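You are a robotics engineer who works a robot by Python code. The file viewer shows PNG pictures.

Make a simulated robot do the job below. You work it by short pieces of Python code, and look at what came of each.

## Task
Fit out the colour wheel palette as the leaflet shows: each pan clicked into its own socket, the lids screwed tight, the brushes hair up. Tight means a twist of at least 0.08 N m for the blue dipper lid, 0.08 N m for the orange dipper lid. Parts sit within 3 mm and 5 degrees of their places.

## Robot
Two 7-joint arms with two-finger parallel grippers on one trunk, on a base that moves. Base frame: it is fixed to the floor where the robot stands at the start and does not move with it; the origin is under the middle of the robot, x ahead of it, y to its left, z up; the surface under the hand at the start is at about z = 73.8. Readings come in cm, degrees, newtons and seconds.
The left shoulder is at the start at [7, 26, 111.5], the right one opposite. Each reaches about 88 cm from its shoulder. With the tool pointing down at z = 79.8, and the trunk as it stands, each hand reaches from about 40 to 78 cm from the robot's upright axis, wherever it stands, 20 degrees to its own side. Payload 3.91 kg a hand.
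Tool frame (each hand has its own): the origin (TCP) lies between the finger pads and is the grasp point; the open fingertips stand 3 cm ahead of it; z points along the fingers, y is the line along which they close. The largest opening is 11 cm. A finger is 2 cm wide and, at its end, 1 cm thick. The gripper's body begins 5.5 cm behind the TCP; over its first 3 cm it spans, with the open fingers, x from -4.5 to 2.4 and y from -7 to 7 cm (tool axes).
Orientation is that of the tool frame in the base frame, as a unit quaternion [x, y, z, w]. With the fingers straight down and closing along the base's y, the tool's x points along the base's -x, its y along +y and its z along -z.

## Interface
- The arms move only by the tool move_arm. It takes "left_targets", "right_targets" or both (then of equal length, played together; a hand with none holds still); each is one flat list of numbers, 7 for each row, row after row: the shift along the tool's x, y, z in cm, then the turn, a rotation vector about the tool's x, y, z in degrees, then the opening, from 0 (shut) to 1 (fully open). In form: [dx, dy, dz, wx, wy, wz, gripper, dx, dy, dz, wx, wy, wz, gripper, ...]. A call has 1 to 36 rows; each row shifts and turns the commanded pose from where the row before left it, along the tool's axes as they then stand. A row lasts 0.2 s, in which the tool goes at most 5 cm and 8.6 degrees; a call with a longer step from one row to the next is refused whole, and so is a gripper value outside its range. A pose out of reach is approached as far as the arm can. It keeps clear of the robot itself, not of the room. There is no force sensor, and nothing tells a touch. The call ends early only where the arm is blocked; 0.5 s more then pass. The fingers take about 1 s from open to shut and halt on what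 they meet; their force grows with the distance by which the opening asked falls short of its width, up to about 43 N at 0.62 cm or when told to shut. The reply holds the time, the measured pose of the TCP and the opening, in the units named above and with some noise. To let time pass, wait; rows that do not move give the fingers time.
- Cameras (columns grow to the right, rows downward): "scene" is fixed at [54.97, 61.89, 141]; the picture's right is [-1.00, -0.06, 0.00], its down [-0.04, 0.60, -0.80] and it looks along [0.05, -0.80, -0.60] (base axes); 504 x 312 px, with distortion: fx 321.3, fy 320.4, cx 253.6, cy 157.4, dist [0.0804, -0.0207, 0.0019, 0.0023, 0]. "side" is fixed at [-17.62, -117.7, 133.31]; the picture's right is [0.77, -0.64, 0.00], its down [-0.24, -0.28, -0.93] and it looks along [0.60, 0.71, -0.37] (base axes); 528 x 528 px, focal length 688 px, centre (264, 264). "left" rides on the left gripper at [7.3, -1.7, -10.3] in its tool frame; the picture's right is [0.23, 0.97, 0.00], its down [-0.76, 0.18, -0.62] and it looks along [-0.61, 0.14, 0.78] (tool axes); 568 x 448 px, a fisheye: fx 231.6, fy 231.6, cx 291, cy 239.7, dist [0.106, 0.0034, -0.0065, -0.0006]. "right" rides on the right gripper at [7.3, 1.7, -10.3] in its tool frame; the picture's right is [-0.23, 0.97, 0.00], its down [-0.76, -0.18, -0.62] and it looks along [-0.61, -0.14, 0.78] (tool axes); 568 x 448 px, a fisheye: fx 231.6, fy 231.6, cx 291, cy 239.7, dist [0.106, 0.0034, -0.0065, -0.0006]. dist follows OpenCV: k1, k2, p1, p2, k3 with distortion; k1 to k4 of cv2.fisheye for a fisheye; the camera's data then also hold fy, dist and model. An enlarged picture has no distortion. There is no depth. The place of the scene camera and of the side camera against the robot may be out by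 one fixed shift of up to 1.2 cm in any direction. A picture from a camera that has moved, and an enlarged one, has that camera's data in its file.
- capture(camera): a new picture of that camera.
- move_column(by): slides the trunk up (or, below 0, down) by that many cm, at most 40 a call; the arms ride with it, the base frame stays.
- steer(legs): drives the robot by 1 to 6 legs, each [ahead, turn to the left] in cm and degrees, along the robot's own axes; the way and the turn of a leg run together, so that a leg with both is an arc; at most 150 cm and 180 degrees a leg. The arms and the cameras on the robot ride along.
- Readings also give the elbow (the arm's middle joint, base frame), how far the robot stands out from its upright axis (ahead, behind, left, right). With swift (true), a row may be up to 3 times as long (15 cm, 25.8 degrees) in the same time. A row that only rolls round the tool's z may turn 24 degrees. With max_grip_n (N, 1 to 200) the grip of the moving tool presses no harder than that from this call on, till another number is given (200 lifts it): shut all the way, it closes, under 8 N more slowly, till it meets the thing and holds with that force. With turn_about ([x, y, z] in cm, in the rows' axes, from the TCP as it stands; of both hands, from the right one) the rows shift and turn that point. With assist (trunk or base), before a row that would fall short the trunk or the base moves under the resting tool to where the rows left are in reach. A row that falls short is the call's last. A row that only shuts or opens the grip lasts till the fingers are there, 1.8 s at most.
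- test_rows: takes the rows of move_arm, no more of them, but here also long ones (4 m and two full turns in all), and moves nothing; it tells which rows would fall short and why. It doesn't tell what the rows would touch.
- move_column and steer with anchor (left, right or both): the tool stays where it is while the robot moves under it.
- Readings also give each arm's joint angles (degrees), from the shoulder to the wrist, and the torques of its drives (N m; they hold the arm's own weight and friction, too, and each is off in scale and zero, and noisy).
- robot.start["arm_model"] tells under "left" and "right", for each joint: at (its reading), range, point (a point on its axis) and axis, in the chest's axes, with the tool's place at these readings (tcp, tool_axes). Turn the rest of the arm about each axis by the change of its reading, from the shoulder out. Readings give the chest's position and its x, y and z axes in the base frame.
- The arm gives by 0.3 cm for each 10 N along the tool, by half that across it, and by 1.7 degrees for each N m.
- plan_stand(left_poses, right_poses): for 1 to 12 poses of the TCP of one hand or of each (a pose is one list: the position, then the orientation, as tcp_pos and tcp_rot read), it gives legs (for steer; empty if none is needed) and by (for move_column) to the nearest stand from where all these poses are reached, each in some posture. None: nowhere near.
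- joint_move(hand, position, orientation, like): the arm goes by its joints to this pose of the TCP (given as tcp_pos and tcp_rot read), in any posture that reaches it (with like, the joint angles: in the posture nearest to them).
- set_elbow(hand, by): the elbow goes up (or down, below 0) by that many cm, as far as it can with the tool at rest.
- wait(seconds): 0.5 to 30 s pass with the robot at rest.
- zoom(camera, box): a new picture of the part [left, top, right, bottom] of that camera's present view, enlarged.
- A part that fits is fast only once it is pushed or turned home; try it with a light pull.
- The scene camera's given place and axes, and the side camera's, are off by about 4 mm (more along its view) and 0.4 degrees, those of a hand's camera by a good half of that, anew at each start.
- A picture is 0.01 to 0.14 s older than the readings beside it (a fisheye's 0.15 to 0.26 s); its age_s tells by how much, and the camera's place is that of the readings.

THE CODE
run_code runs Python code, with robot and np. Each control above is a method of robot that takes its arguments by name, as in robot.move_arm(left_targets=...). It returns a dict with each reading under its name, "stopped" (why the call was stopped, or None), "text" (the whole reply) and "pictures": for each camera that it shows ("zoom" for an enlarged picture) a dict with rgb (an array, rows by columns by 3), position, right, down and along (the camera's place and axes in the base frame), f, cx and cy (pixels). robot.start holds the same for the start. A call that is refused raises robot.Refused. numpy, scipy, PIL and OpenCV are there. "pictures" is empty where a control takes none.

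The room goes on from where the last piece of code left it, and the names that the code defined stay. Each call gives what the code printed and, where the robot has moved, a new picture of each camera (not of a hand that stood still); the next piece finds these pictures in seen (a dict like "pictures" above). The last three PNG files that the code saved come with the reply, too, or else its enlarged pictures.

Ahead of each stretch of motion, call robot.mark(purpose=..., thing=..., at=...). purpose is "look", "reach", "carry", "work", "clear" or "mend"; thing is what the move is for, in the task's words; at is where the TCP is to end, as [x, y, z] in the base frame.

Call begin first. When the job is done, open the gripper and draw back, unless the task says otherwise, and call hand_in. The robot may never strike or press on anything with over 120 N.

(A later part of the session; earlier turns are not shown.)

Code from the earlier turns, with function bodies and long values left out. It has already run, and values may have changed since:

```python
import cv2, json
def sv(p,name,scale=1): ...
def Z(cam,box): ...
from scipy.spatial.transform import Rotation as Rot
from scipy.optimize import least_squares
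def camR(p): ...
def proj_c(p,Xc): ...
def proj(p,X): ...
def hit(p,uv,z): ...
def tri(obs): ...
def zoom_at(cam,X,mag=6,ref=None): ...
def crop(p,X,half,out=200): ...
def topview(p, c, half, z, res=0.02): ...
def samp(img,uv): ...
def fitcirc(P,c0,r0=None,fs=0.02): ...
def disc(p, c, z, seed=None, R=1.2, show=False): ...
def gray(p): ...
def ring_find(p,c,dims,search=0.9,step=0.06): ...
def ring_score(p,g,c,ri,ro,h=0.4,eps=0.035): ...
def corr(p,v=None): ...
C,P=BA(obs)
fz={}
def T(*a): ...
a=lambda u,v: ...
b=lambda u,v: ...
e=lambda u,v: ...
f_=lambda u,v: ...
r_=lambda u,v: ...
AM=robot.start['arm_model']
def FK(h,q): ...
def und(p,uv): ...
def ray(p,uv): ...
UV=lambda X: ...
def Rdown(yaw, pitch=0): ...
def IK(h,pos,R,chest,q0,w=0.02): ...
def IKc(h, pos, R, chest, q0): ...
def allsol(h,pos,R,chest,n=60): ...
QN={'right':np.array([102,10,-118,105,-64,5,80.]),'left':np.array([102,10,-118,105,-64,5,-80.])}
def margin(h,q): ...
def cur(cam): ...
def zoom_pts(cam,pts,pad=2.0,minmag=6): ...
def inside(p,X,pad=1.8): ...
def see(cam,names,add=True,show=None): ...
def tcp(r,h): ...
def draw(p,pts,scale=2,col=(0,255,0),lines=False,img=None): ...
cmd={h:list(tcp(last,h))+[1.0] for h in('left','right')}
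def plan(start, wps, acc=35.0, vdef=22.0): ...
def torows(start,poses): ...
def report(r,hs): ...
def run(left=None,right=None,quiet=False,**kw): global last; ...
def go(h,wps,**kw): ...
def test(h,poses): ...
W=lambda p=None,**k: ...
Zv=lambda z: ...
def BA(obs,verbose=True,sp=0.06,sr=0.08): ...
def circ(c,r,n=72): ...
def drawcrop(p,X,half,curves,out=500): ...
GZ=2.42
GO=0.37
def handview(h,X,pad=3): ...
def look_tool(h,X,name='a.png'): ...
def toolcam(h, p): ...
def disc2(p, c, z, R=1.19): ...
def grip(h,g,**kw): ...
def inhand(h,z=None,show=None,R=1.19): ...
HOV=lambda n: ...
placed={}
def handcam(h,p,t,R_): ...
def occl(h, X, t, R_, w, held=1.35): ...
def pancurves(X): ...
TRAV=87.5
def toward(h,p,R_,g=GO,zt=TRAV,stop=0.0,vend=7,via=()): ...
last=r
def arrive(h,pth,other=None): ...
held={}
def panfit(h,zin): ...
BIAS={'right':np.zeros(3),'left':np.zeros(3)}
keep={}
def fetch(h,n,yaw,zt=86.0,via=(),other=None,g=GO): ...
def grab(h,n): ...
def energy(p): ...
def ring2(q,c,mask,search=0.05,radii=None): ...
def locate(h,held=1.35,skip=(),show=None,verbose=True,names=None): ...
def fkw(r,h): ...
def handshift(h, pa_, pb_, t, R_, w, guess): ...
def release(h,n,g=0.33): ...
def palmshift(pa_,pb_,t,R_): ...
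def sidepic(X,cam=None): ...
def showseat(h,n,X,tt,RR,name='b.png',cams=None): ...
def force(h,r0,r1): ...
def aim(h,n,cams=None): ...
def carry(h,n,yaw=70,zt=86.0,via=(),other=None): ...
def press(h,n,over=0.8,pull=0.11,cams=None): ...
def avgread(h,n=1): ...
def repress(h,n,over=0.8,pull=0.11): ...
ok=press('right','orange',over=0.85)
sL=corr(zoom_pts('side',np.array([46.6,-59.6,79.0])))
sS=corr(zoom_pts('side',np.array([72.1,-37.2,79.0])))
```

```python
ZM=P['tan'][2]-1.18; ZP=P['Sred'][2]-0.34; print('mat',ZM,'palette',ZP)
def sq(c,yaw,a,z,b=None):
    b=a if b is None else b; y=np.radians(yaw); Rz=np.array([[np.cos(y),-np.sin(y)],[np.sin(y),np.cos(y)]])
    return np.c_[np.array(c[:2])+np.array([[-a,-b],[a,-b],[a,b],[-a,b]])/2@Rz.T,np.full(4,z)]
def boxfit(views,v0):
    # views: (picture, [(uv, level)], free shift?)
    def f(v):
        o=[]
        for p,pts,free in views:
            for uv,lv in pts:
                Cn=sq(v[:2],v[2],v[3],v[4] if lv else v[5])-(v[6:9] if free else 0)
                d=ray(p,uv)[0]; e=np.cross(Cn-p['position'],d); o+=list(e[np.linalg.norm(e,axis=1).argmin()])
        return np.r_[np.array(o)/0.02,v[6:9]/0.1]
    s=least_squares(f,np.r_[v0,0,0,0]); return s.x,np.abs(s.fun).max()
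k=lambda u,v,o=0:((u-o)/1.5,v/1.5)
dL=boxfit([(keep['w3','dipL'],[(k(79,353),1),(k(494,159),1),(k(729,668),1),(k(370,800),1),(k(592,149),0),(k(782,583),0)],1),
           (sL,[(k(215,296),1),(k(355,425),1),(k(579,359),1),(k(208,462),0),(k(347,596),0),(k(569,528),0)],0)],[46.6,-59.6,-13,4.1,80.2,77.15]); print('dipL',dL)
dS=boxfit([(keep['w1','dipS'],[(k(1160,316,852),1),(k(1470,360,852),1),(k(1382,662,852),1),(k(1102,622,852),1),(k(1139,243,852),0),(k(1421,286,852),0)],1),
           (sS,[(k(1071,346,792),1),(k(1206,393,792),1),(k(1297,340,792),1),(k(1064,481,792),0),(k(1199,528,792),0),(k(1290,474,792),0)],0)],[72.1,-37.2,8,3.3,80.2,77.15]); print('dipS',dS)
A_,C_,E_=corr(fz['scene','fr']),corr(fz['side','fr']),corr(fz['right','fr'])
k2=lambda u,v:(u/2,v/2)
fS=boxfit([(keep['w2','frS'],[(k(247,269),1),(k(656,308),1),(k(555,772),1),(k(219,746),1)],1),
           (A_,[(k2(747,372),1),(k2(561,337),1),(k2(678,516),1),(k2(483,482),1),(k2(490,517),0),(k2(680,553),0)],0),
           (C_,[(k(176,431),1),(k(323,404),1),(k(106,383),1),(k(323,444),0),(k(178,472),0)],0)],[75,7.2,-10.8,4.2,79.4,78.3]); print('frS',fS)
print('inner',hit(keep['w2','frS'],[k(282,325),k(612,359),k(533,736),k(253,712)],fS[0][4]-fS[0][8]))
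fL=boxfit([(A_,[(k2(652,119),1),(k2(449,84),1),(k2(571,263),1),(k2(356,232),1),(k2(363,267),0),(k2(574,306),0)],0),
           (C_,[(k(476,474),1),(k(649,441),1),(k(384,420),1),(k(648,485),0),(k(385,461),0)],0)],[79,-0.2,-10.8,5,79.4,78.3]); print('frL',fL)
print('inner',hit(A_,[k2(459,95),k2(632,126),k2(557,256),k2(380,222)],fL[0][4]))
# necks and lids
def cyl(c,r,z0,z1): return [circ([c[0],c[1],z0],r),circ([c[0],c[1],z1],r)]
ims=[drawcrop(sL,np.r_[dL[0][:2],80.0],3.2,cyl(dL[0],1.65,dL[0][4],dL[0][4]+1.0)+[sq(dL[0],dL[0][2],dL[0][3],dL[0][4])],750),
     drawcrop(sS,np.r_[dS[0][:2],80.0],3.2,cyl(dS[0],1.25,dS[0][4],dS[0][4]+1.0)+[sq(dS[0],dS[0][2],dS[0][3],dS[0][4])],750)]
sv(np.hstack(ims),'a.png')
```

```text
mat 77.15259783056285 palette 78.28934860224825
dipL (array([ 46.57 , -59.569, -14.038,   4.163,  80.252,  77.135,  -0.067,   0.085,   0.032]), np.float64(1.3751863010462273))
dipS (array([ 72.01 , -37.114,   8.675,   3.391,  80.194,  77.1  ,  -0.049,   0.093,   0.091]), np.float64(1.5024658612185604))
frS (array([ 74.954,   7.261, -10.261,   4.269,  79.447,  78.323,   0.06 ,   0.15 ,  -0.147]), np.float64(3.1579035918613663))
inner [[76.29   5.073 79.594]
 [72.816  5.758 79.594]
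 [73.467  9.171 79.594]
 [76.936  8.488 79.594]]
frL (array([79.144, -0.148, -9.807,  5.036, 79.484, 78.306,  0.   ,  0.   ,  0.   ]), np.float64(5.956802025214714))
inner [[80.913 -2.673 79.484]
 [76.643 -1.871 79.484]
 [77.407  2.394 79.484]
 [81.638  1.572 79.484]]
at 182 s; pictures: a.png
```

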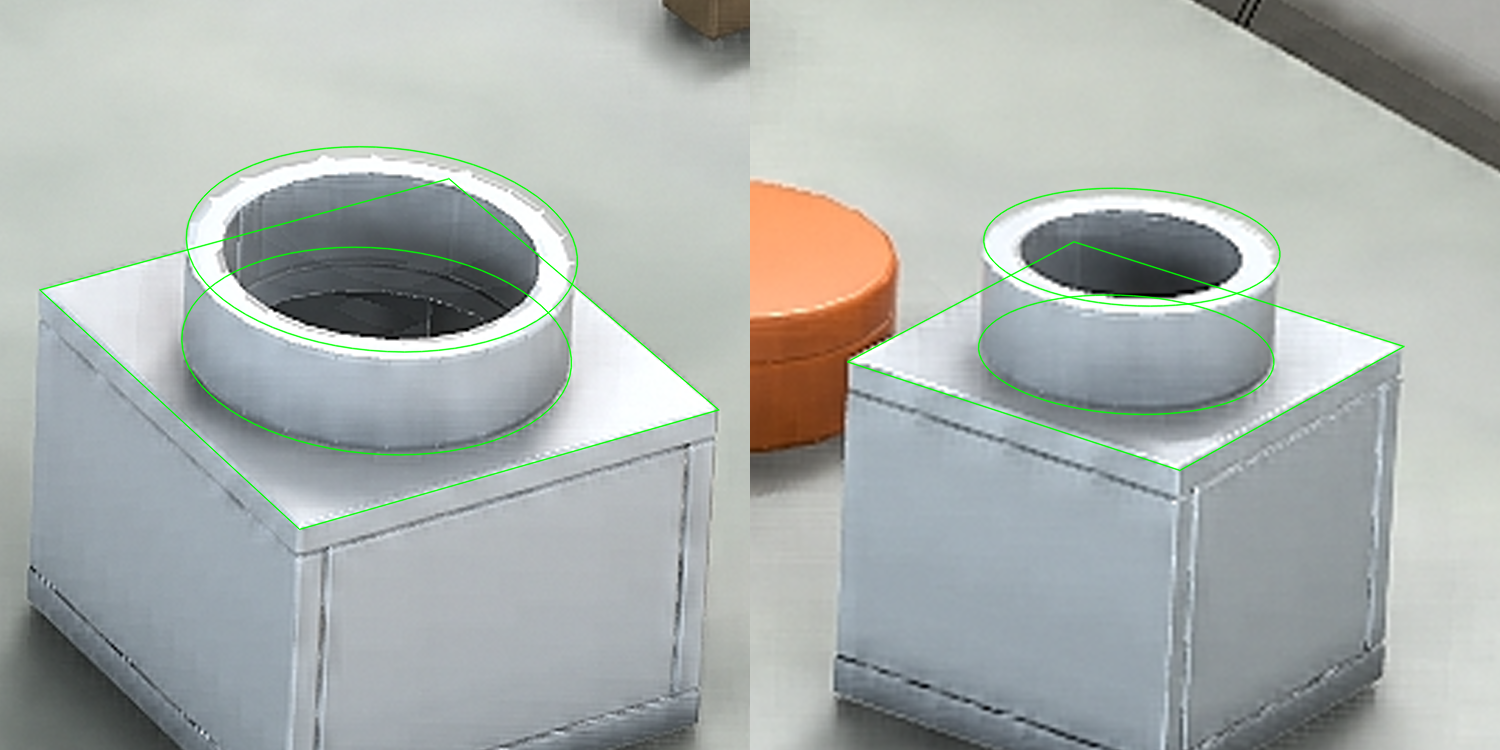

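```python
FR={'L':np.array([79.15,-0.145,79.46]),'S':np.array([74.95,7.26,79.46])}
Rpk=Rdown(259.2,-40); Rpl=Rdown(79.2,50)
print(Rpk,Rpl)
def q0f(h,j7): q=QN[h].copy(); q[6]=j7; return q
TB=[('right','dipS',[72,-37.1,81.7],Rdown(98.7),50),('right','frL',[79.15,-.15,83],Rdown(79.2),90),('right','frS',[74.95,7.26,83],Rdown(79.2),90),('right','frS hi',[74.95,7.26,88],Rdown(79.2),90),
('right','brK',[73.4,-53,80.3],Rpk,-150),('right','brR',[60,-50,80.3],Rpk,-150),('right','brR hi',[60,-50,90],Rpk,-150),('right','holeK',[66.4,7.6,91],Rpl,100),('right','holeR',[64.8,-1,86],Rpl,100),
('left','lidB',[86.9,12.8,80.6],Rdown(80),-100),('left','frL',[79.15,-.15,84.5],Rdown(80),-100)]
for ah,tn,zc in [(0,10,121),(0,14,121),(3,10,121),(3,14,121),(5,12,121),(3,12,116),(5,12,116)]:
    a_=np.radians(-12.15+tn/2); cp=np.array([22.5+ah*np.cos(a_),-2.3+ah*np.sin(a_),zc])
    print(ah,tn,zc,[(n,round(margin(h,q).min()),int(margin(h,q).argmin()+1),int(q[3]),round(float(e_),1)) for h,n,X,R_,j7 in TB for q,e_,el in [IKc(h,X,R_,(cp,-12.15+tn),q0f(h,j7))]])
for yaw in (-14,76):
    for z in (81.7,88):
        q,e_,el=IKc('right',[46.57,-59.57,z],Rdown(yaw),(np.array([22.5,-2.3,121]),-12.15),q0f('right',90)); print(yaw,z,q.round(0),e_)
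```

```text
[[ 0.144  0.982  0.12 ]
 [ 0.752 -0.187  0.631]
 [ 0.643  0.    -0.766]] [[-0.12  -0.982  0.144]
 [-0.631  0.187  0.752]
 [-0.766  0.    -0.643]]
0 10 121 [('dipS', 20, 5, 96, 0.0), ('frL', 8, 2, 51, 0.0), ('frS', 1, 2, 41, 0.4), ('frS hi', 1, 2, 47, 0.1), ('brK', 20, 7, 59, 0.0), ('brR', 16, 7, 91, 0.0), ('brR hi', 21, 7, 101, 0.0), ('holeK', 36, 4, 108, 0.0), ('holeR', 30, 4, 113, 0.0), ('lidB', 24, 5, 53, 0.0), ('frL', 21, 5, 71, 0.0)]
0 14 121 [('dipS', 20, 5, 100, 0.0), ('frL', 15, 2, 60, 0.0), ('frS', 5, 2, 56, 0.0), ('frS hi', 6, 2, 63, 0.0), ('brK', 18, 7, 63, 0.0), ('brR', 16, 7, 94, 0.0), ('brR hi', 23, 7, 104, 0.0), ('holeK', 32, 4, 111, 0.0), ('holeR', 27, 4, 117, 0.0), ('lidB', 19, 3, 44, 0.0), ('frL', 15, 2, 64, 0.0)]
3 10 121 [('dipS', 20, 5, 103, 0.0), ('frL', 10, 2, 62, 0.0), ('frS', 1, 2, 56, 0.0), ('frS hi', 1, 2, 64, 0.0), ('brK', 18, 7, 67, 0.0), ('brR', 16, 7, 97, 0.0), ('brR hi', 21, 7, 106, 0.0), ('holeK', 31, 4, 112, 0.0), ('holeR', 25, 4, 118, 0.0), ('lidB', 23, 5, 65, 0.0), ('frL', 21, 5, 80, 0.0)]
3 14 121 [('dipS', 19, 5, 107, 0.0), ('frL', 16, 2, 69, 0.0), ('frS', 6, 2, 65, 0.0), ('frS hi', 7, 2, 71, 0.0), ('brK', 16, 7, 70, 0.0), ('brR', 16, 7, 98, 0.0), ('brR hi', 24, 7, 109, 0.0), ('holeK', 27, 4, 116, 0.0), ('holeR', 22, 4, 122, 0.0), ('lidB', 23, 5, 58, 0.0), ('frL', 18, 2, 74, 0.0)]
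5 12 121 [('dipS', 19, 5, 110, 0.0), ('frL', 14, 2, 72, 0.0), ('frS', 4, 2, 67, 0.0), ('frS hi', 5, 2, 73, 0.0), ('brK', 16, 7, 73, 0.0), ('brR', 16, 7, 101, 0.0), ('brR hi', 24, 7, 111, 0.0), ('holeK', 26, 4, 117, 0.0), ('holeR', 21, 4, 123, 0.0), ('lidB', 23, 5, 69, 0.0), ('frL', 21, 5, 83, 0.0)]
3 12 116 [('dipS', 18, 5, 110, 0.0), ('frL', 14, 2, 72, 0.0), ('frS', 4, 2, 68, 0.0), ('frS hi', 5, 2, 72, 0.0), ('brK', 16, 7, 74, 0.0), ('brR', 19, 7, 103, 0.0), ('brR hi', 27, 7, 111, 0.0), ('holeK', 25, 4, 118, 0.0), ('holeR', 18, 4, 125, 0.0), ('lidB', 22, 5, 68, 0.0), ('frL', 22, 2, 82, 0.0)]
5 12 116 [('dipS', 18, 5, 115, 0.0), ('frL', 15, 2, 77, 0.0), ('frS', 5, 2, 73, 0.0), ('frS hi', 5, 2, 77, 0.0), ('brK', 16, 7, 78, 0.0), ('brR', 20, 7, 107, 0.0), ('brR hi', 27, 7, 114, 0.0), ('holeK', 22, 4, 121, 0.0), ('holeR', 15, 4, 129, 0.0), ('lidB', 22, 5, 75, 0.0), ('frL', 22, 5, 87, 0.0)]
-14 81.7 [ 74.  78. -99. 111. -68. -12. 123.] 0.0006422644983539627
-14 88 [  94.   80. -109.  117.  -76.   -6.  128.] 0.0008928663360480407
76 81.7 [  75.   78. -100.  111.  -68.  -12.   33.] 0.0005281153479248771
76 88 [  94.   80. -109.  117.  -76.   -6.   38.] 0.0007653508137722393
at 182 s; pictures: none, as the robot has not moved
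```

```python
DL=np.array([46.57,-59.57,77.14]); DS=np.array([72.01,-37.11,77.12])
pr=toward('right',DL+Zv(9.3)-BIAS['right'],Rdown(76),g=0.54,zt=88.0,vend=8)
robot.mark(purpose='reach',thing='yellow pan',at=(P['yellow']+Zv(GZ)).tolist())
pl=[cmd['left']]*8+plan(cmd['left'],[W(P['yellow']+Zv(GZ+1.7),v=8)])
tx=test('right',pr); print(tx); assert tx.startswith('every')
arrive('left',pl,pr)
grab('left','yellow')
REST=3
carry('left','yellow',yaw=70,zt=88.0)
```

```text
every row is in reach
left t 186.6 tcp [63.04 21.45 82.19] err [-0.007 -0.096 -0.263] rot [ 0.04 -0.25 -0.2 ] w 3.97 
   q [90.2, 48.9, -124.3, 132.1, -63.2, -22.1, -110.2] tau [22.3, 0.81, 6.95, 1.35, 0.03, -0.07, -0.13] chest z 120.88
right t 186.6 tcp [ 46.69 -59.63  86.5 ] err [0.07 0.07 0.06] rot [-0.14  0.18  0.19] w 5.91 
   q [106.8, 78.2, -128.8, 116.4, -68.5, -6.6, 37.5] tau [10.04, -5.36, 8.55, 0.24, -0.18, 0.13, -0.06] chest z 120.88
pan in tool [ 0.038  0.016 -3.857] 1.198 0.62 [183. 155.  31.]
left t 188.2 tcp [63.15 21.52 80.92] err [ 0.106 -0.067 -0.095] rot [ 0.04 -0.25 -0.2 ] w 2.39 
   q [88.1, 48.8, -124.4, 130.3, -61.9, -23.5, -112.0] tau [22.17, 1.46, 6.81, 2.1, -0.01, -0.09, -0.06] chest z 120.88
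zin 2.5037010847185703
x in hand -0.06 [-0.045 -0.075 -0.105]
left t 192.1 tcp [ 63.   -11.57  83.11] err [ 0.074  0.017 -0.123] rot [ 0.04 -0.25 -0.2 ] w 2.39 
   q [89.5, -4.2, -114.6, 100.2, -66.0, -4.8, -84.5] tau [30.33, 1.73, 9.0, 0.09, -0.03, -0.11, -0.11] chest z 121.25
locate [-0.091 -0.01  -0.048 -0.034 -0.021  0.106] {'blue': 0.6, 'teal': 0.1, 'green': 0.2, 'purple': 0.3, 'tan': 0.4, 'brown': 0.9, 'black': 0.4}
x in hand -0.055 [-0.05  -0.075 -0.11 ] to go [ 0.023  0.016 -1.069] cam-cmd [-0.017  0.007 -0.171]
at 192 s; pictures: scene, right, left, side, b.png
```

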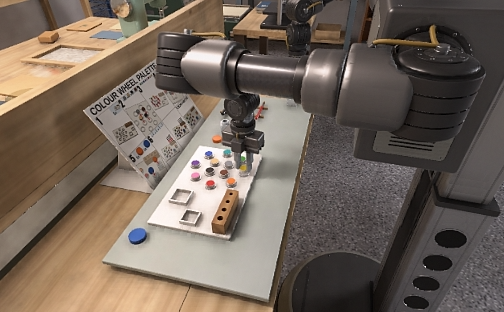

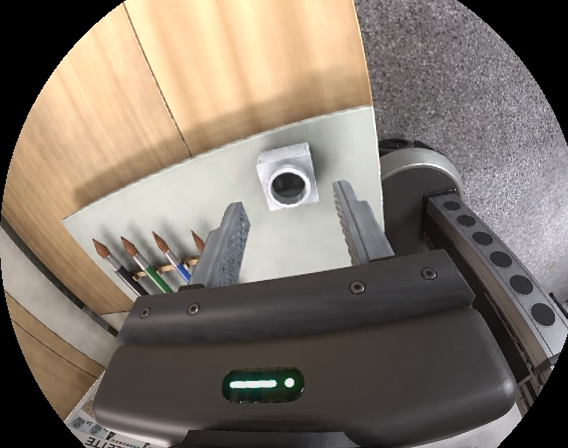

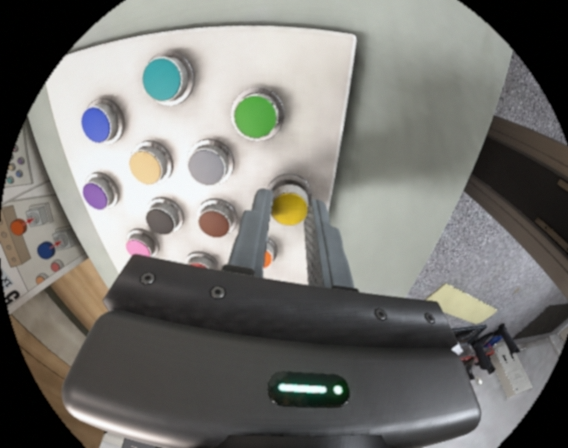

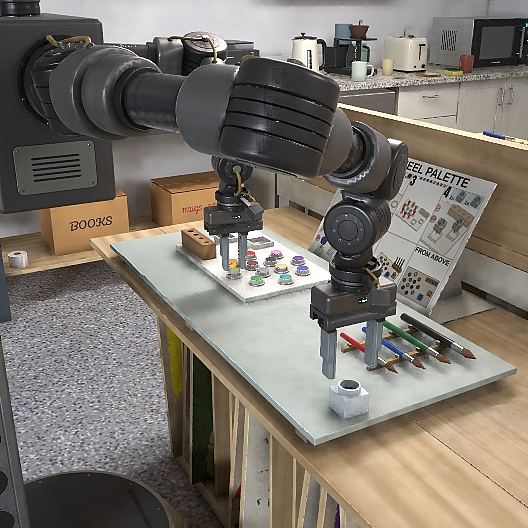

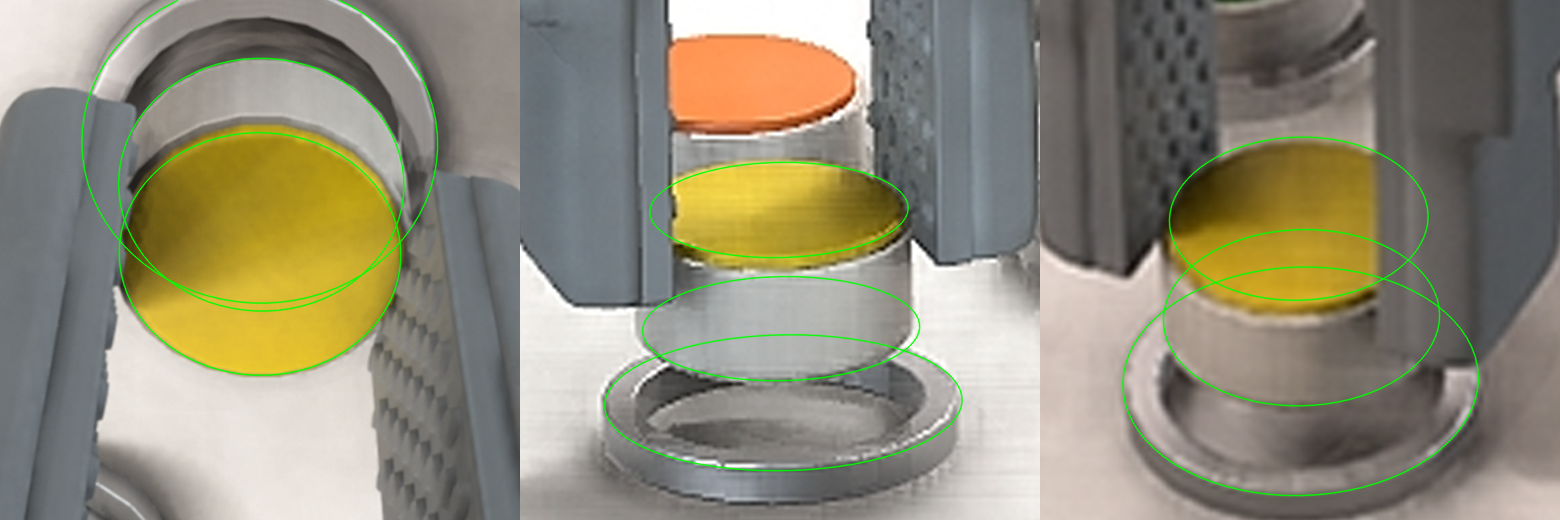

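```python
held['left']['d']+=np.array([0.005,-0.04,0.0])
ok=press('left','yellow',over=0.72,pull=0.13); print(ok)
if ok: release('left','yellow')
```

```text
left t 193.6 tcp [ 62.97 -11.71  82.2 ] err [ 0.016 -0.099  0.756] rot [-0.06 -0.32 -0.2 ] w 2.39 
   q [88.2, -4.4, -115.3, 98.8, -65.3, -5.5, -85.7] tau [18.39, 1.13, 3.54, -0.02, 0.59, -0.22, -0.12] chest z 121.1
   press force [ -1.966  -3.288 -31.146]
locate [-0.03   0.106 -0.148 -0.04   0.017  0.124] {'blue': 0.8, 'teal': 0.1, 'green': 0.5, 'purple': 0.4, 'tan': 0.2, 'brown': 0.8, 'black': 0.2}
   pressed: pan-seat [ 0.01  -0.044  0.059]
   went down by: side -1.069 0.9 hand cam -1.01 planned -1.069
left t 195.1 tcp [ 62.97 -11.72  82.2 ] err [ 0.016 -0.109 -0.094] rot [ 0.04 -0.25 -0.2 ] w 2.39 
   q [88.3, -4.4, -115.2, 99.0, -65.5, -5.5, -85.4] tau [29.27, 0.51, 9.5, -0.03, 0.23, -0.34, -0.1] chest z 121.19
   pull force [-0.695 -2.315 -2.435]
locate [-0.024  0.109 -0.149 -0.044  0.01   0.115] {'blue': 0.8, 'teal': 0.2, 'green': 0.4, 'purple': 0.3, 'tan': 0.4, 'brown': 0.7, 'black': 0.2}
   moved under pull [ 0.006 -0.007 -0.001] side -0.002 0.98 reading 0.0
True
   sprang by [ 0.065 -0.015  0.016] palm (np.float64(0.008), np.float64(0.98)) cam-cmd [ 0.056 -0.014 -0.226]
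   pan off its socket by [ 0.01 -0.01] 1.211
at 196 s; pictures: scene, left, side, b.png
```

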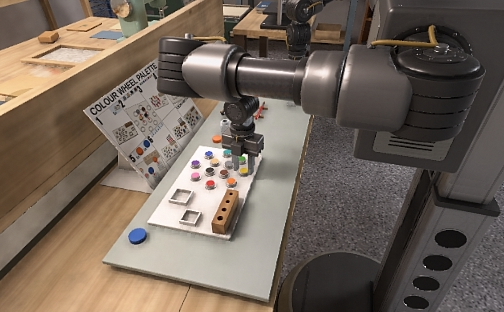

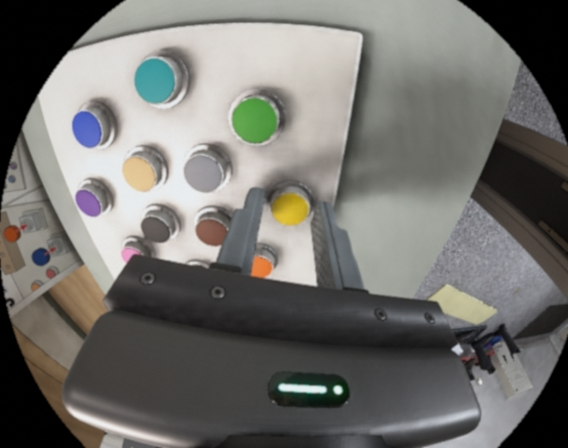

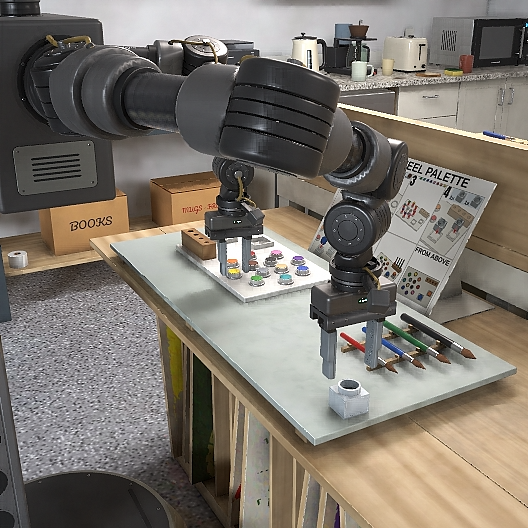

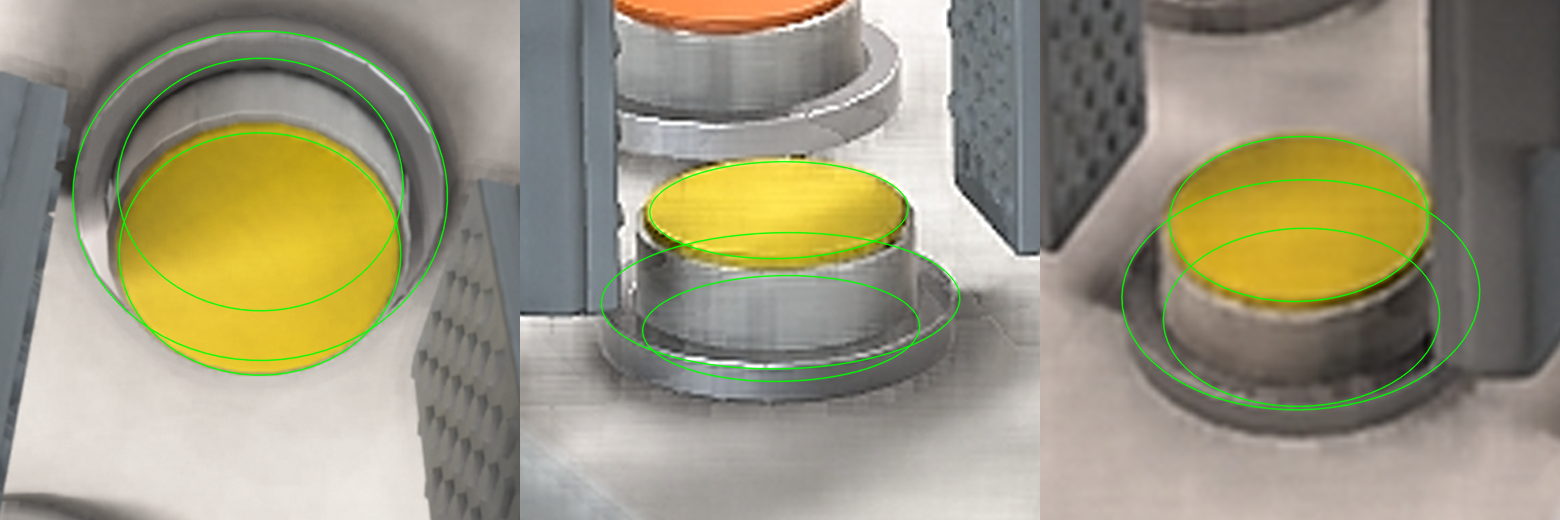

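```python
H=held['left']; robot.mark(purpose='work',thing='yellow pan',at=cmd['left'][0].tolist())
s_a=sidepic(H['Xs']); c0=list(cmd['left']); ra=last
run(left=[[c0[0],c0[1],0.0]],max_grip_n=15,quiet=True)
r2=run(left=[[c0[0]+Zv(0.09),c0[1],0.0]]*4); print(force('left',H['r0'],r2),force('left',ra,r2))
t2,R2,res=locate('left',skip=['yellow']); print(t2-H['t2'])
s_b=sidepic(H['Xs']); print(palmshift(H['s2'],s_b,H['t2'],c0[1]))
showseat('left','yellow',P['Syellow']+Zv(0.9),t2,R2)
H.update(t2=t2,r2=r2,s2=s_b)
```

```text
left t 197.9 tcp [ 63.08 -11.68  82.05] err [ 0.126 -0.069 -0.334] rot [ 0.35  0.1  -0.2 ] w 2.47 
   q [88.3, -4.5, -115.2, 98.8, -65.6, -5.2, -85.6] tau [32.53, 1.08, 9.93, -0.18, 0.0, -0.69, -0.04] chest z 121.2
[ 1.052 -0.79   4.011] [ 1.038 -0.533  4.506]
locate [-0.108  0.051  0.043 -0.073 -0.066  0.09 ] {'blue': 0.9, 'teal': 0.1, 'green': 0.1, 'purple': 0.4, 'tan': 0.4, 'brown': 1.1, 'black': 0.5}
[ 0.026 -0.018  0.042]
(np.float64(0.016), np.float64(0.96))
at 198 s; pictures: scene, left, side, b.png
```

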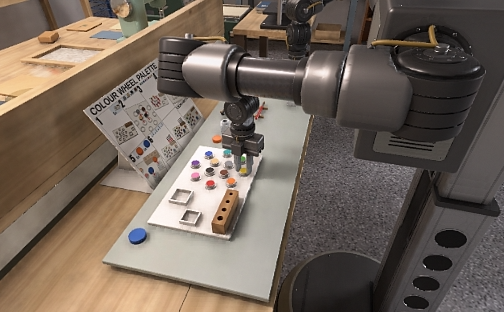

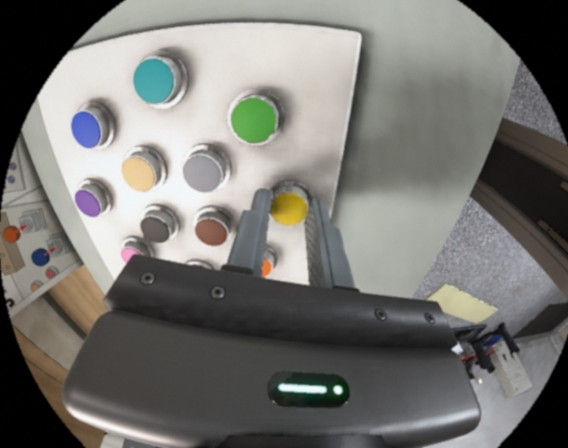

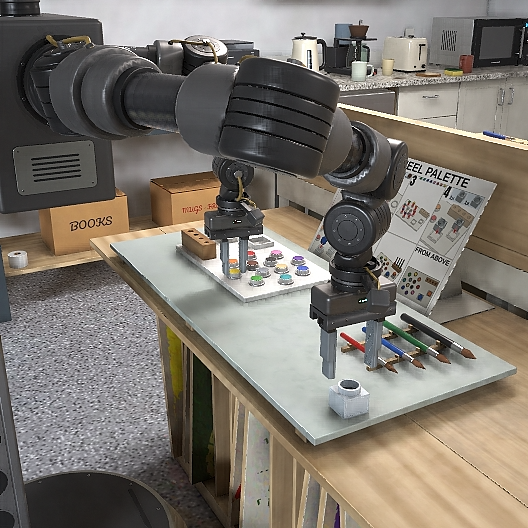

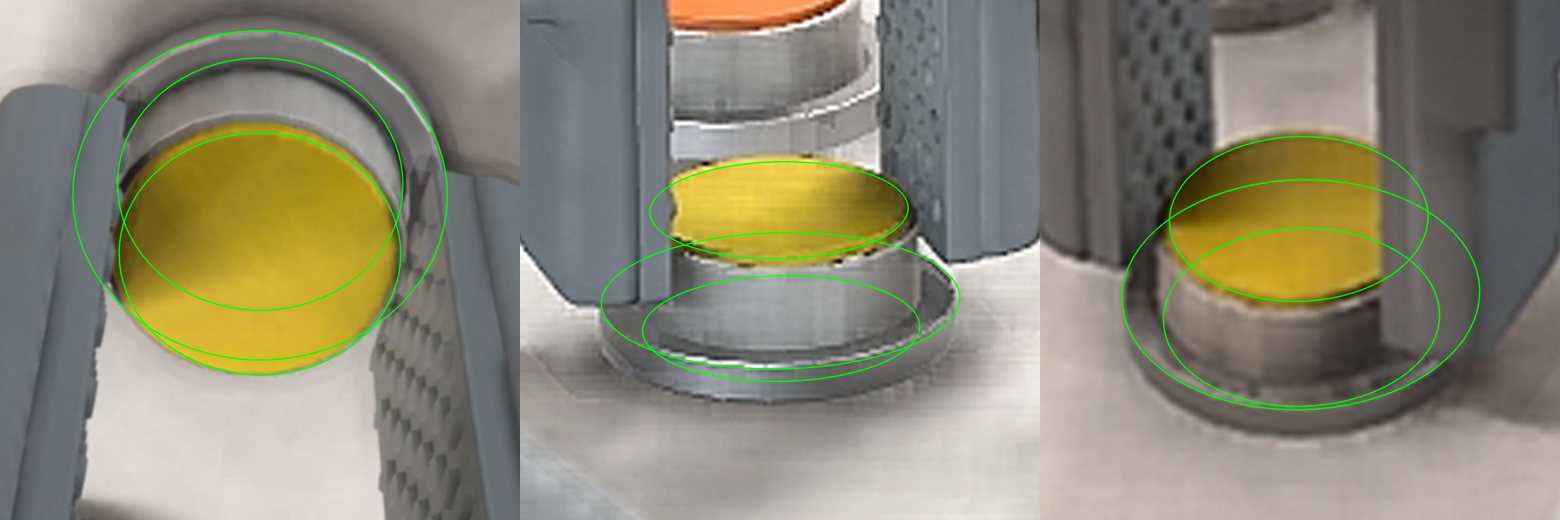

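```python
del placed['yellow']
release('left','yellow')
```

```text
sprang by [ 0.093 -0.024  0.027] palm (np.float64(0.01), np.float64(0.98)) cam-cmd [ 0.11  -0.042 -0.264]
   pan off its socket by [0.006 0.   ] 1.212
at 199 s; pictures: scene, left, side, b.png
```

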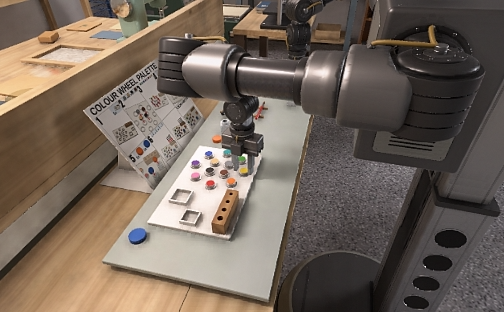

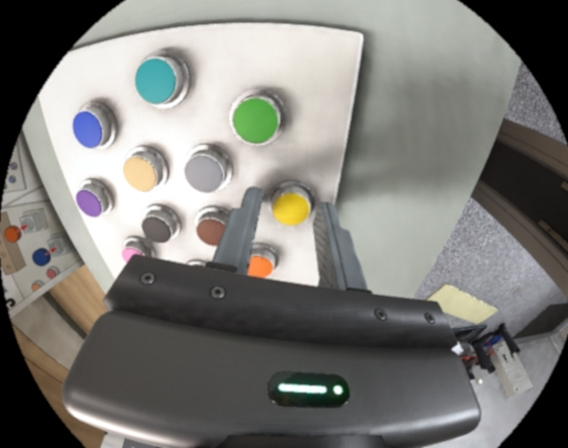

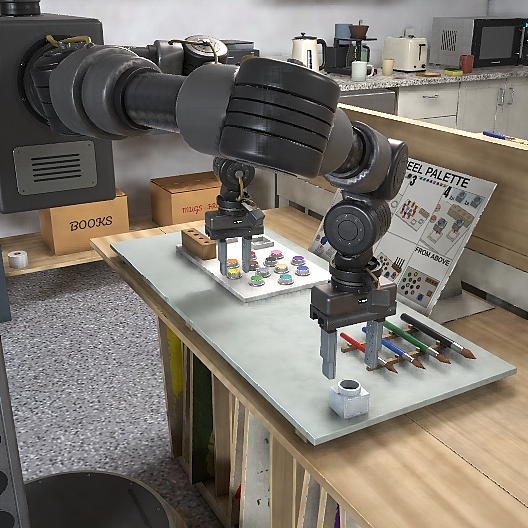

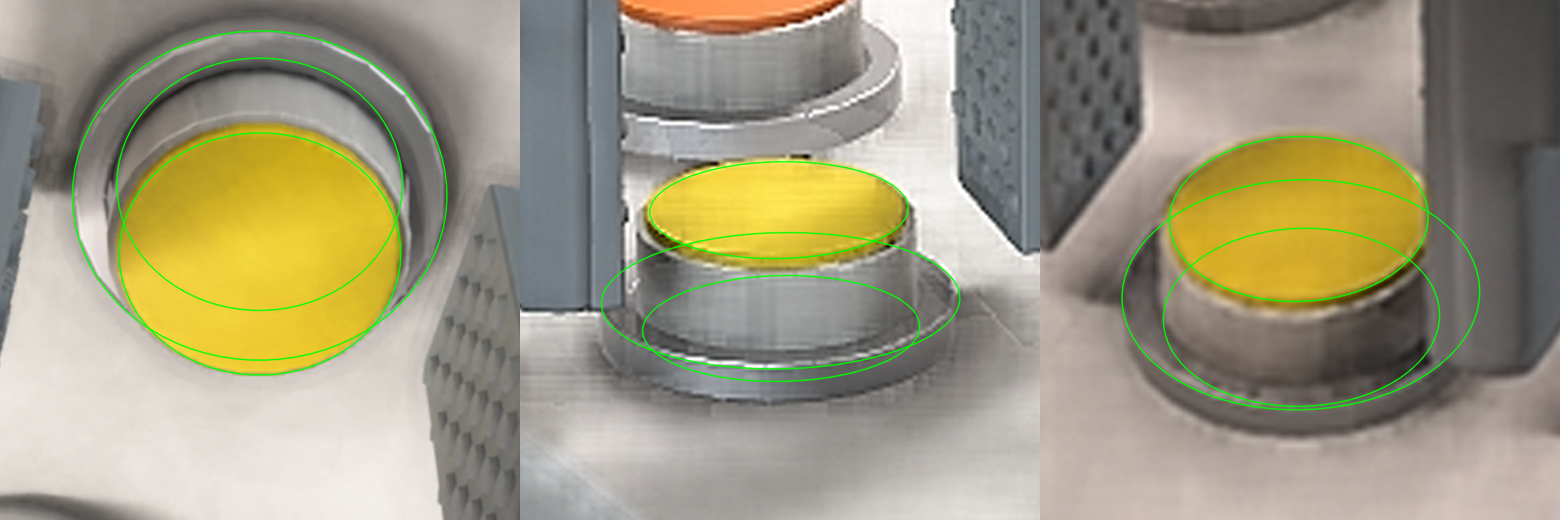

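```python
def linefit(q,segs_fn,v0,steps,iters=2,srch=0.15):
    # fit a model of straight edges and arcs to sharp image edges; segs_fn(v) gives 3D points and 3D normals
    g=cv2.GaussianBlur(np.log(np.asarray(q['rgb']).astype(np.float32)+15),(0,0),0.9); v=np.array(v0,float)
    for it in range(iters):
        Xs,Ns=segs_fn(v); ts=np.arange(-srch,srch+1e-6,0.005)
        S_=samp(g,proj(q,(Xs[:,None]+Ns[:,None]*ts[None,:,None]).reshape(-1,3)).reshape(len(Xs),-1,2))
        G=np.linalg.norm(S_[:,4:]-S_[:,:-4],axis=2)*np.exp(-0.5*(ts[2:-2]/srch)**2)
        E=proj(q,Xs+Ns*ts[2+G.argmax(1)][:,None]); wt=np.minimum(G.max(1)/np.median(G.max(1)),1)
        def f(w):
            X1,N1=segs_fn(w); D=ray(q,E); Tn=np.cross(N1,segs_fn.up(w) if hasattr(segs_fn,'up') else [0,0,1.])
            nn=np.cross(D,Tn); nn/=np.linalg.norm(nn,axis=1)[:,None]
            return np.r_[wt*np.einsum('ij,ij->i',X1-q['position'],nn)/0.012,(w-v0)/steps]
        s=least_squares(f,v,loss='cauchy',f_scale=1.0); v=s.x; srch*=0.5
    return v,np.mean(np.abs(s.fun[:len(Xs)])<2)
def sqedges(c,yaw,a,z,sides=(0,1,2,3),fr=(0.06,0.94),n=16):
    C=sq(c,yaw,a,z); X=[];N=[]
    for i in sides:
        A0,B0=C[i],C[(i+1)%4]; t=np.linspace(*fr,n)[:,None]; X.append(A0+(B0-A0)*t); d=(B0-A0)/a; N.append(np.tile([d[1],-d[0],0],(n,1)))
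    return np.vstack(X),np.vstack(N)
def arc(c,r,z,a0=0,half=180,n=48):
    a=np.radians(a0+np.linspace(-half,half,n,endpoint=half<180)); u=np.c_[np.cos(a),np.sin(a),0*a]
    return np.r_[c[0],c[1],z]+u*r,u
def cat(*L): return np.vstack([l[0] for l in L]),np.vstack([l[1] for l in L])
def dipfit(h,a,rn,zb,v0=(0,0,0),sides=(0,2,3),name='a.png',zs=0.08):
    # dipper in the tool's frame (z up); zb: its bottom
    p=zoom_pts(h,cmd[h][0]+cmd[h][1]@np.array([0,0,-zb-2.6]),pad=a*0.85); q=toolcam(h,p)
    fn=lambda v:cat(sqedges(v,v[2],a,v[3]+3.1,sides),arc(v,rn-0.3,v[3]+4.0))
    v,fr=linefit(q,fn,np.r_[v0,zb],np.array([.3,.3,2,zs]),iters=3,srch=0.25)
    sv(drawcrop(q,np.r_[v[:2],v[3]+2.6],a*0.85,[sq(v,v[2],a,v[3]+3.1),sq(v,v[2],a,v[3]),circ([v[0],v[1],v[3]+4.0],rn),circ([v[0],v[1],v[3]+4.0],rn-0.3)],700),name)
    return v,fr
t,R_=tcp(last,'right')
v,fr=dipfit('right',4.17,1.65,DL[2]-t[2]); print(v,fr,DL[2]-t[2])
```

```text
[ 0.02  -0.079 -0.382 -9.36 ] 1.0 -9.310000000000002
at 199 s; pictures: a.png
```

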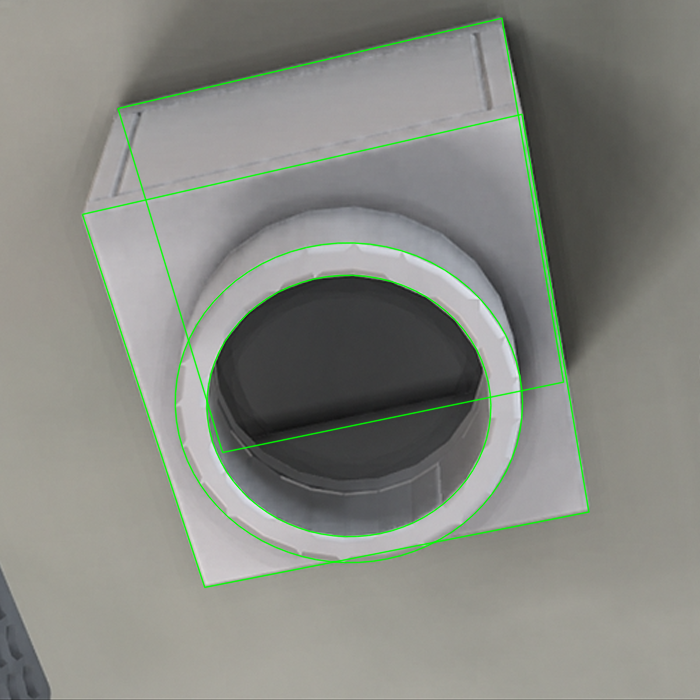

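```python
import inspect
sc=robot.capture(camera='scene')['pictures']['scene']; sv(sc,'a.png',2)
sd=robot.capture(camera='side')['pictures']['side']; sv(sd,'b.png',1.6)
rt=robot.capture(camera='right')['pictures']['right']; sv(rt,'c.png',1.6)
print(TRAV,GO)
```

```text
87.5 0.37
at 199 s; pictures: a.png, b.png, c.png
```

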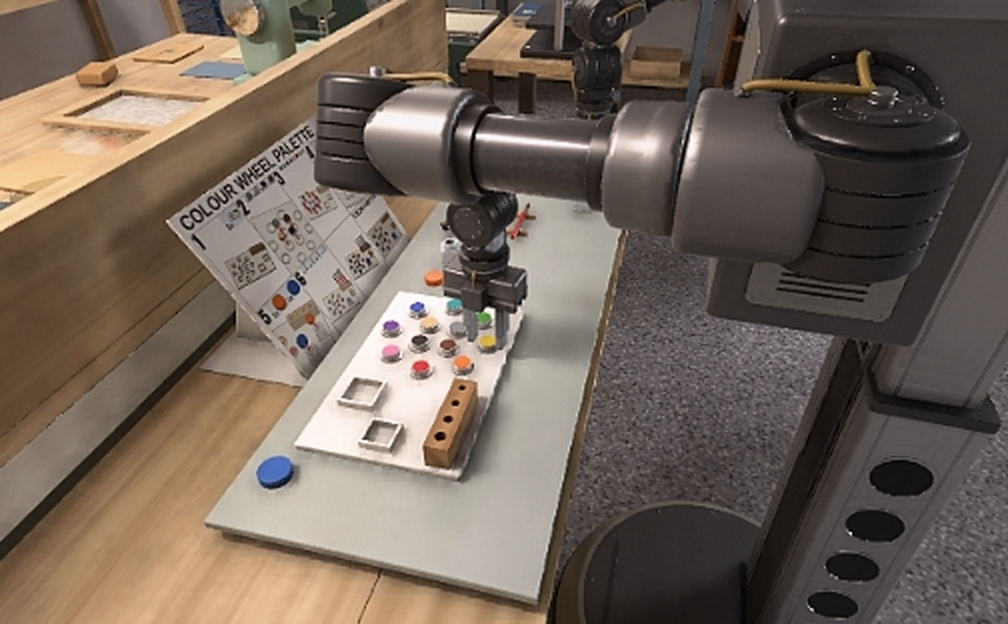

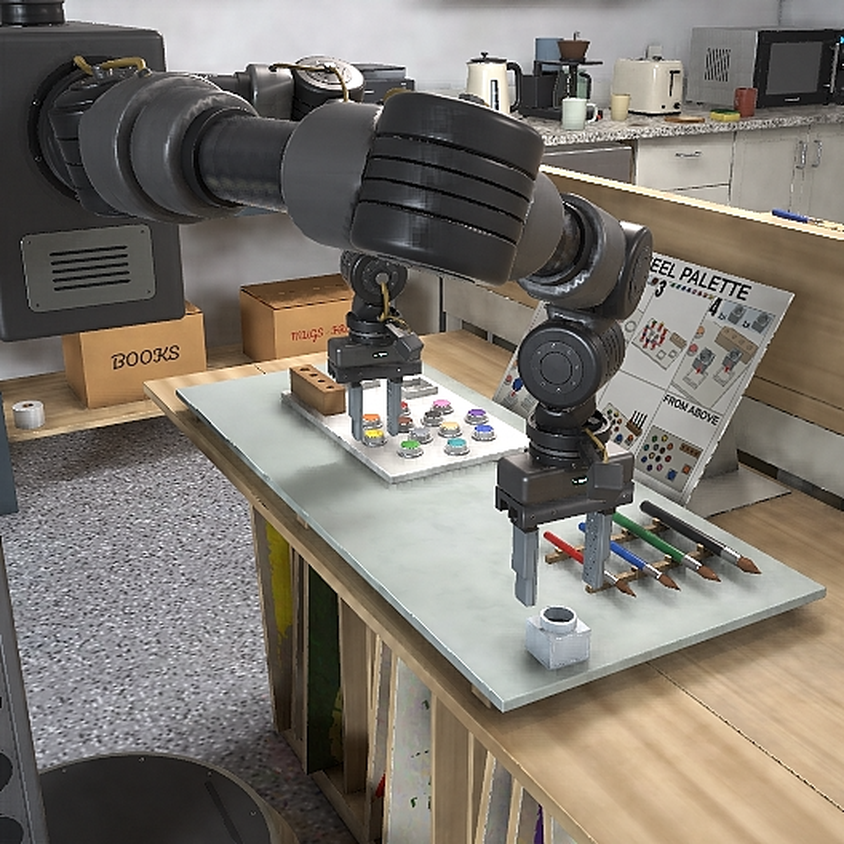

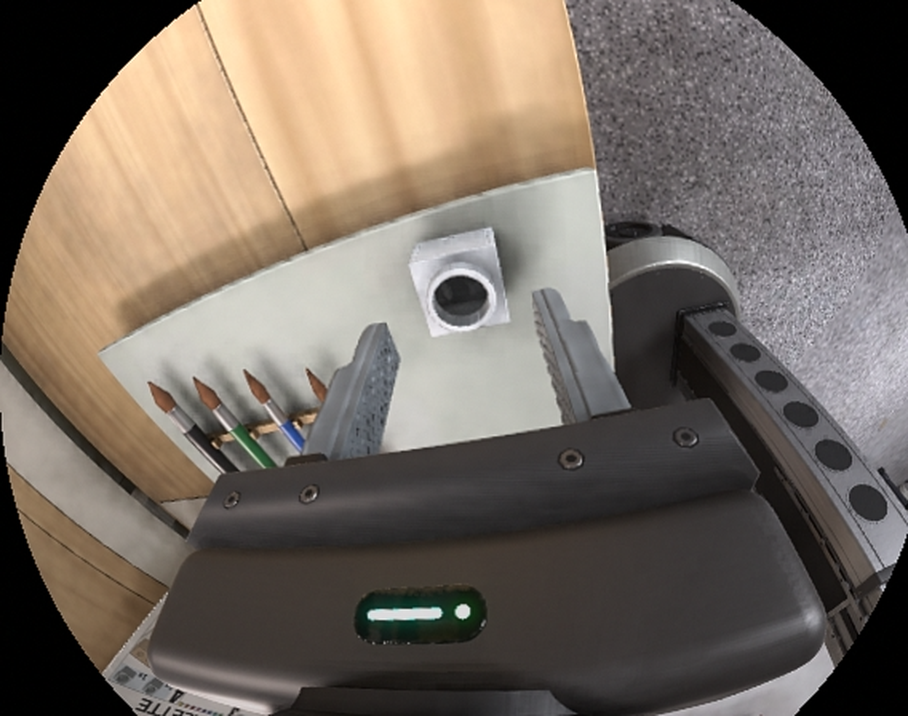

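```python
print(AM['right']['range']); print(AM['left']['range'])
for nm,poses in {'L':[[np.array([46.6,-59.7,90]),Rdown(76),0],[FR['L']+Zv(9),Rdown(79.2),0],[FR['L']+Zv(3.4),Rdown(79.2),0]],
                 'S':[[np.array([46.6,-59.7,90]),Rdown(76),0],[FR['S']+Zv(9),Rdown(79.2),0],[FR['S']+Zv(3.4),Rdown(79.2),0]]}.items():
    print(nm,test('right',poses))
print(test('left',[[np.array([62.95,-11.6,90]),Rdown(70),.33],[np.array([82,21,92.]),Rdown(170),.5]]))
chA=(np.array([22.78,-2.54,121.2]),-12.15); chB=(np.array([26.7,-2.8,121.2]),3.85)
for ch in (chA,chB):
  for nm,p in (('L',FR['L']+Zv(3.4)),('S',FR['S']+Zv(3.4))):
    q,e,el=IKc('right',p,Rdown(79.2),ch,np.array(last['right_joint angles'])); print(nm,q.round(0),round(e,2),margin('right',q).round(0))
  for nm,p in (('L',FR['L']+Zv(5.4)),('lidB',np.array([86.9,12.8,80.5]))):
    q,e,el=IKc('left',p,Rdown(170),ch,np.array(last['left_joint angles'])); print('left',nm,q.round(0),round(e,2),margin('left',q).round(0))
```

```text
[[-66.0, 170.0], [-23.0, 147.0], [-147.0, 147.0], [2.0, 144.0], [-84.0, 84.0], [-115.0, 115.0], [-172.0, 172.0]]
[[-66.0, 170.0], [-23.0, 147.0], [-147.0, 147.0], [2.0, 144.0], [-84.0, 84.0], [-115.0, 115.0], [-172.0, 172.0]]
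L right hand would fall short: row 2, 3 (row 2: the arm would meet the other arm; short by 23.6 cm and 1.0 degrees; no clear posture reaches the last pose from here; it does with the tool turned by [29.0, -6.0, 0.0] degrees about the base axes; with assist the robot looks for a place from which the rows are in reach)
S right hand would fall short: row 2, 3 (row 2: the arm would meet the other arm; short by 30.4 cm and 1.0 degrees; no clear posture reaches the last pose from here; with assist the robot looks for a place from which the rows are in reach)
every row is in reach
L [ 76. -22. -92.  39. -75. -11.  58.] 2.38 [ 94.   1.  55.  37.   9. 104. 114.]
S [ 72. -22. -88.  51. -74. -18.  67.] 4.23 [ 98.   1.  59.  49.  10.  97. 105.]
left L [  93.   14. -118.   87.  -63.    4.  -15.] 0.0 [ 77.  37.  29.  57.  21. 111. 157.]
left lidB [  86.   27. -115.   71.  -64.    5.  -41.] 0.0 [ 84.  50.  32.  69.  20. 110. 131.]
L [  89.   -4. -116.   76.  -65.    5.   95.] 0.0 [ 81.  19.  31.  68.  19. 110.  77.]
S [  88.  -14. -114.   71.  -67.    5.  101.] 0.0 [ 82.   9.  33.  69.  17. 110.  71.]
left L [  92.   -6. -117.   75.  -64.    8.  -21.] 0.0 [ 78.  17.  30.  69.  20. 107. 151.]
left lidB [  85.    4. -116.   57.  -65.    9.  -47.] 0.0 [ 85.  27.  31.  55.  19. 106. 125.]
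at 199 s; pictures: scene, side
```

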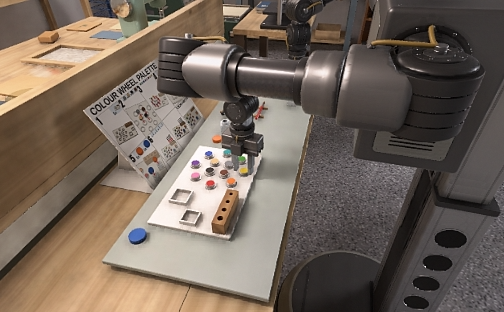

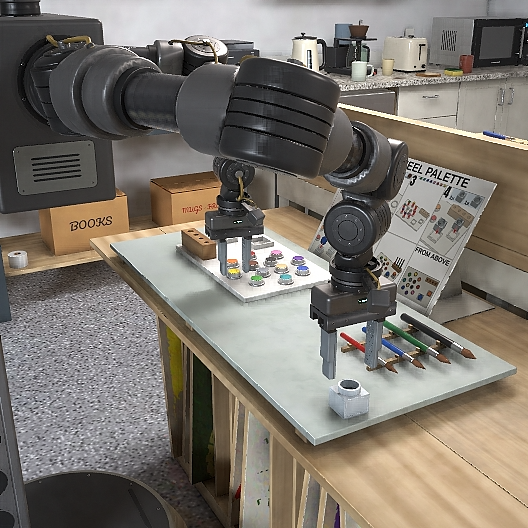

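```python
pr=cmd['right'][0]+Rot.from_euler('z',76,degrees=True).apply([0.02,-0.079,0]); pr[2]=81.7
robot.mark(purpose='reach',thing='large dipper',at=[float(x) for x in pr])
lp=plan(cmd['left'],[W([62.954,-11.611,91],b=3.5,v=14),W([82,21,92],R=Rdown(170),g=0.55)])
rp=plan(cmd['right'],[W(pr,R=Rdown(75.8),g=0.5,v=7)])
n0=len(rp); rp+= [rp[-1]]+[[pr,Rdown(75.8),0.0]]*6
print(len(lp),len(rp))
r=run(left=lp,right=rp,max_grip_n=200)
v,fr=dipfit('right',4.17,1.65,-4.6); print(v,fr)
```

```text
20 12
left t 202.9 tcp [81.98 21.02 91.88] err [-0.02  0.02 -0.12] rot [-0.25 -0.21  0.02] w 5.99 
   q [103.6, 43.5, -117.7, 98.3, -70.3, 7.0, -34.3] tau [30.37, -1.41, 9.24, -1.07, -0.05, -0.14, -0.16] chest z 120.26
right t 202.9 tcp [ 46.74 -59.5   81.67] err [ 0.039  0.2   -0.03 ] rot [ 0.09  0.07 -0.02] w 4.08 
   q [95.0, 76.6, -124.1, 112.6, -62.4, -9.6, 35.3] tau [11.15, -1.32, 8.59, 0.16, -0.1, 0.09, -0.1] chest z 120.26
[-0.057 -0.018  0.321 -4.602] 0.9479166666666666
at 203 s; pictures: scene, right, left, side, a.png
```

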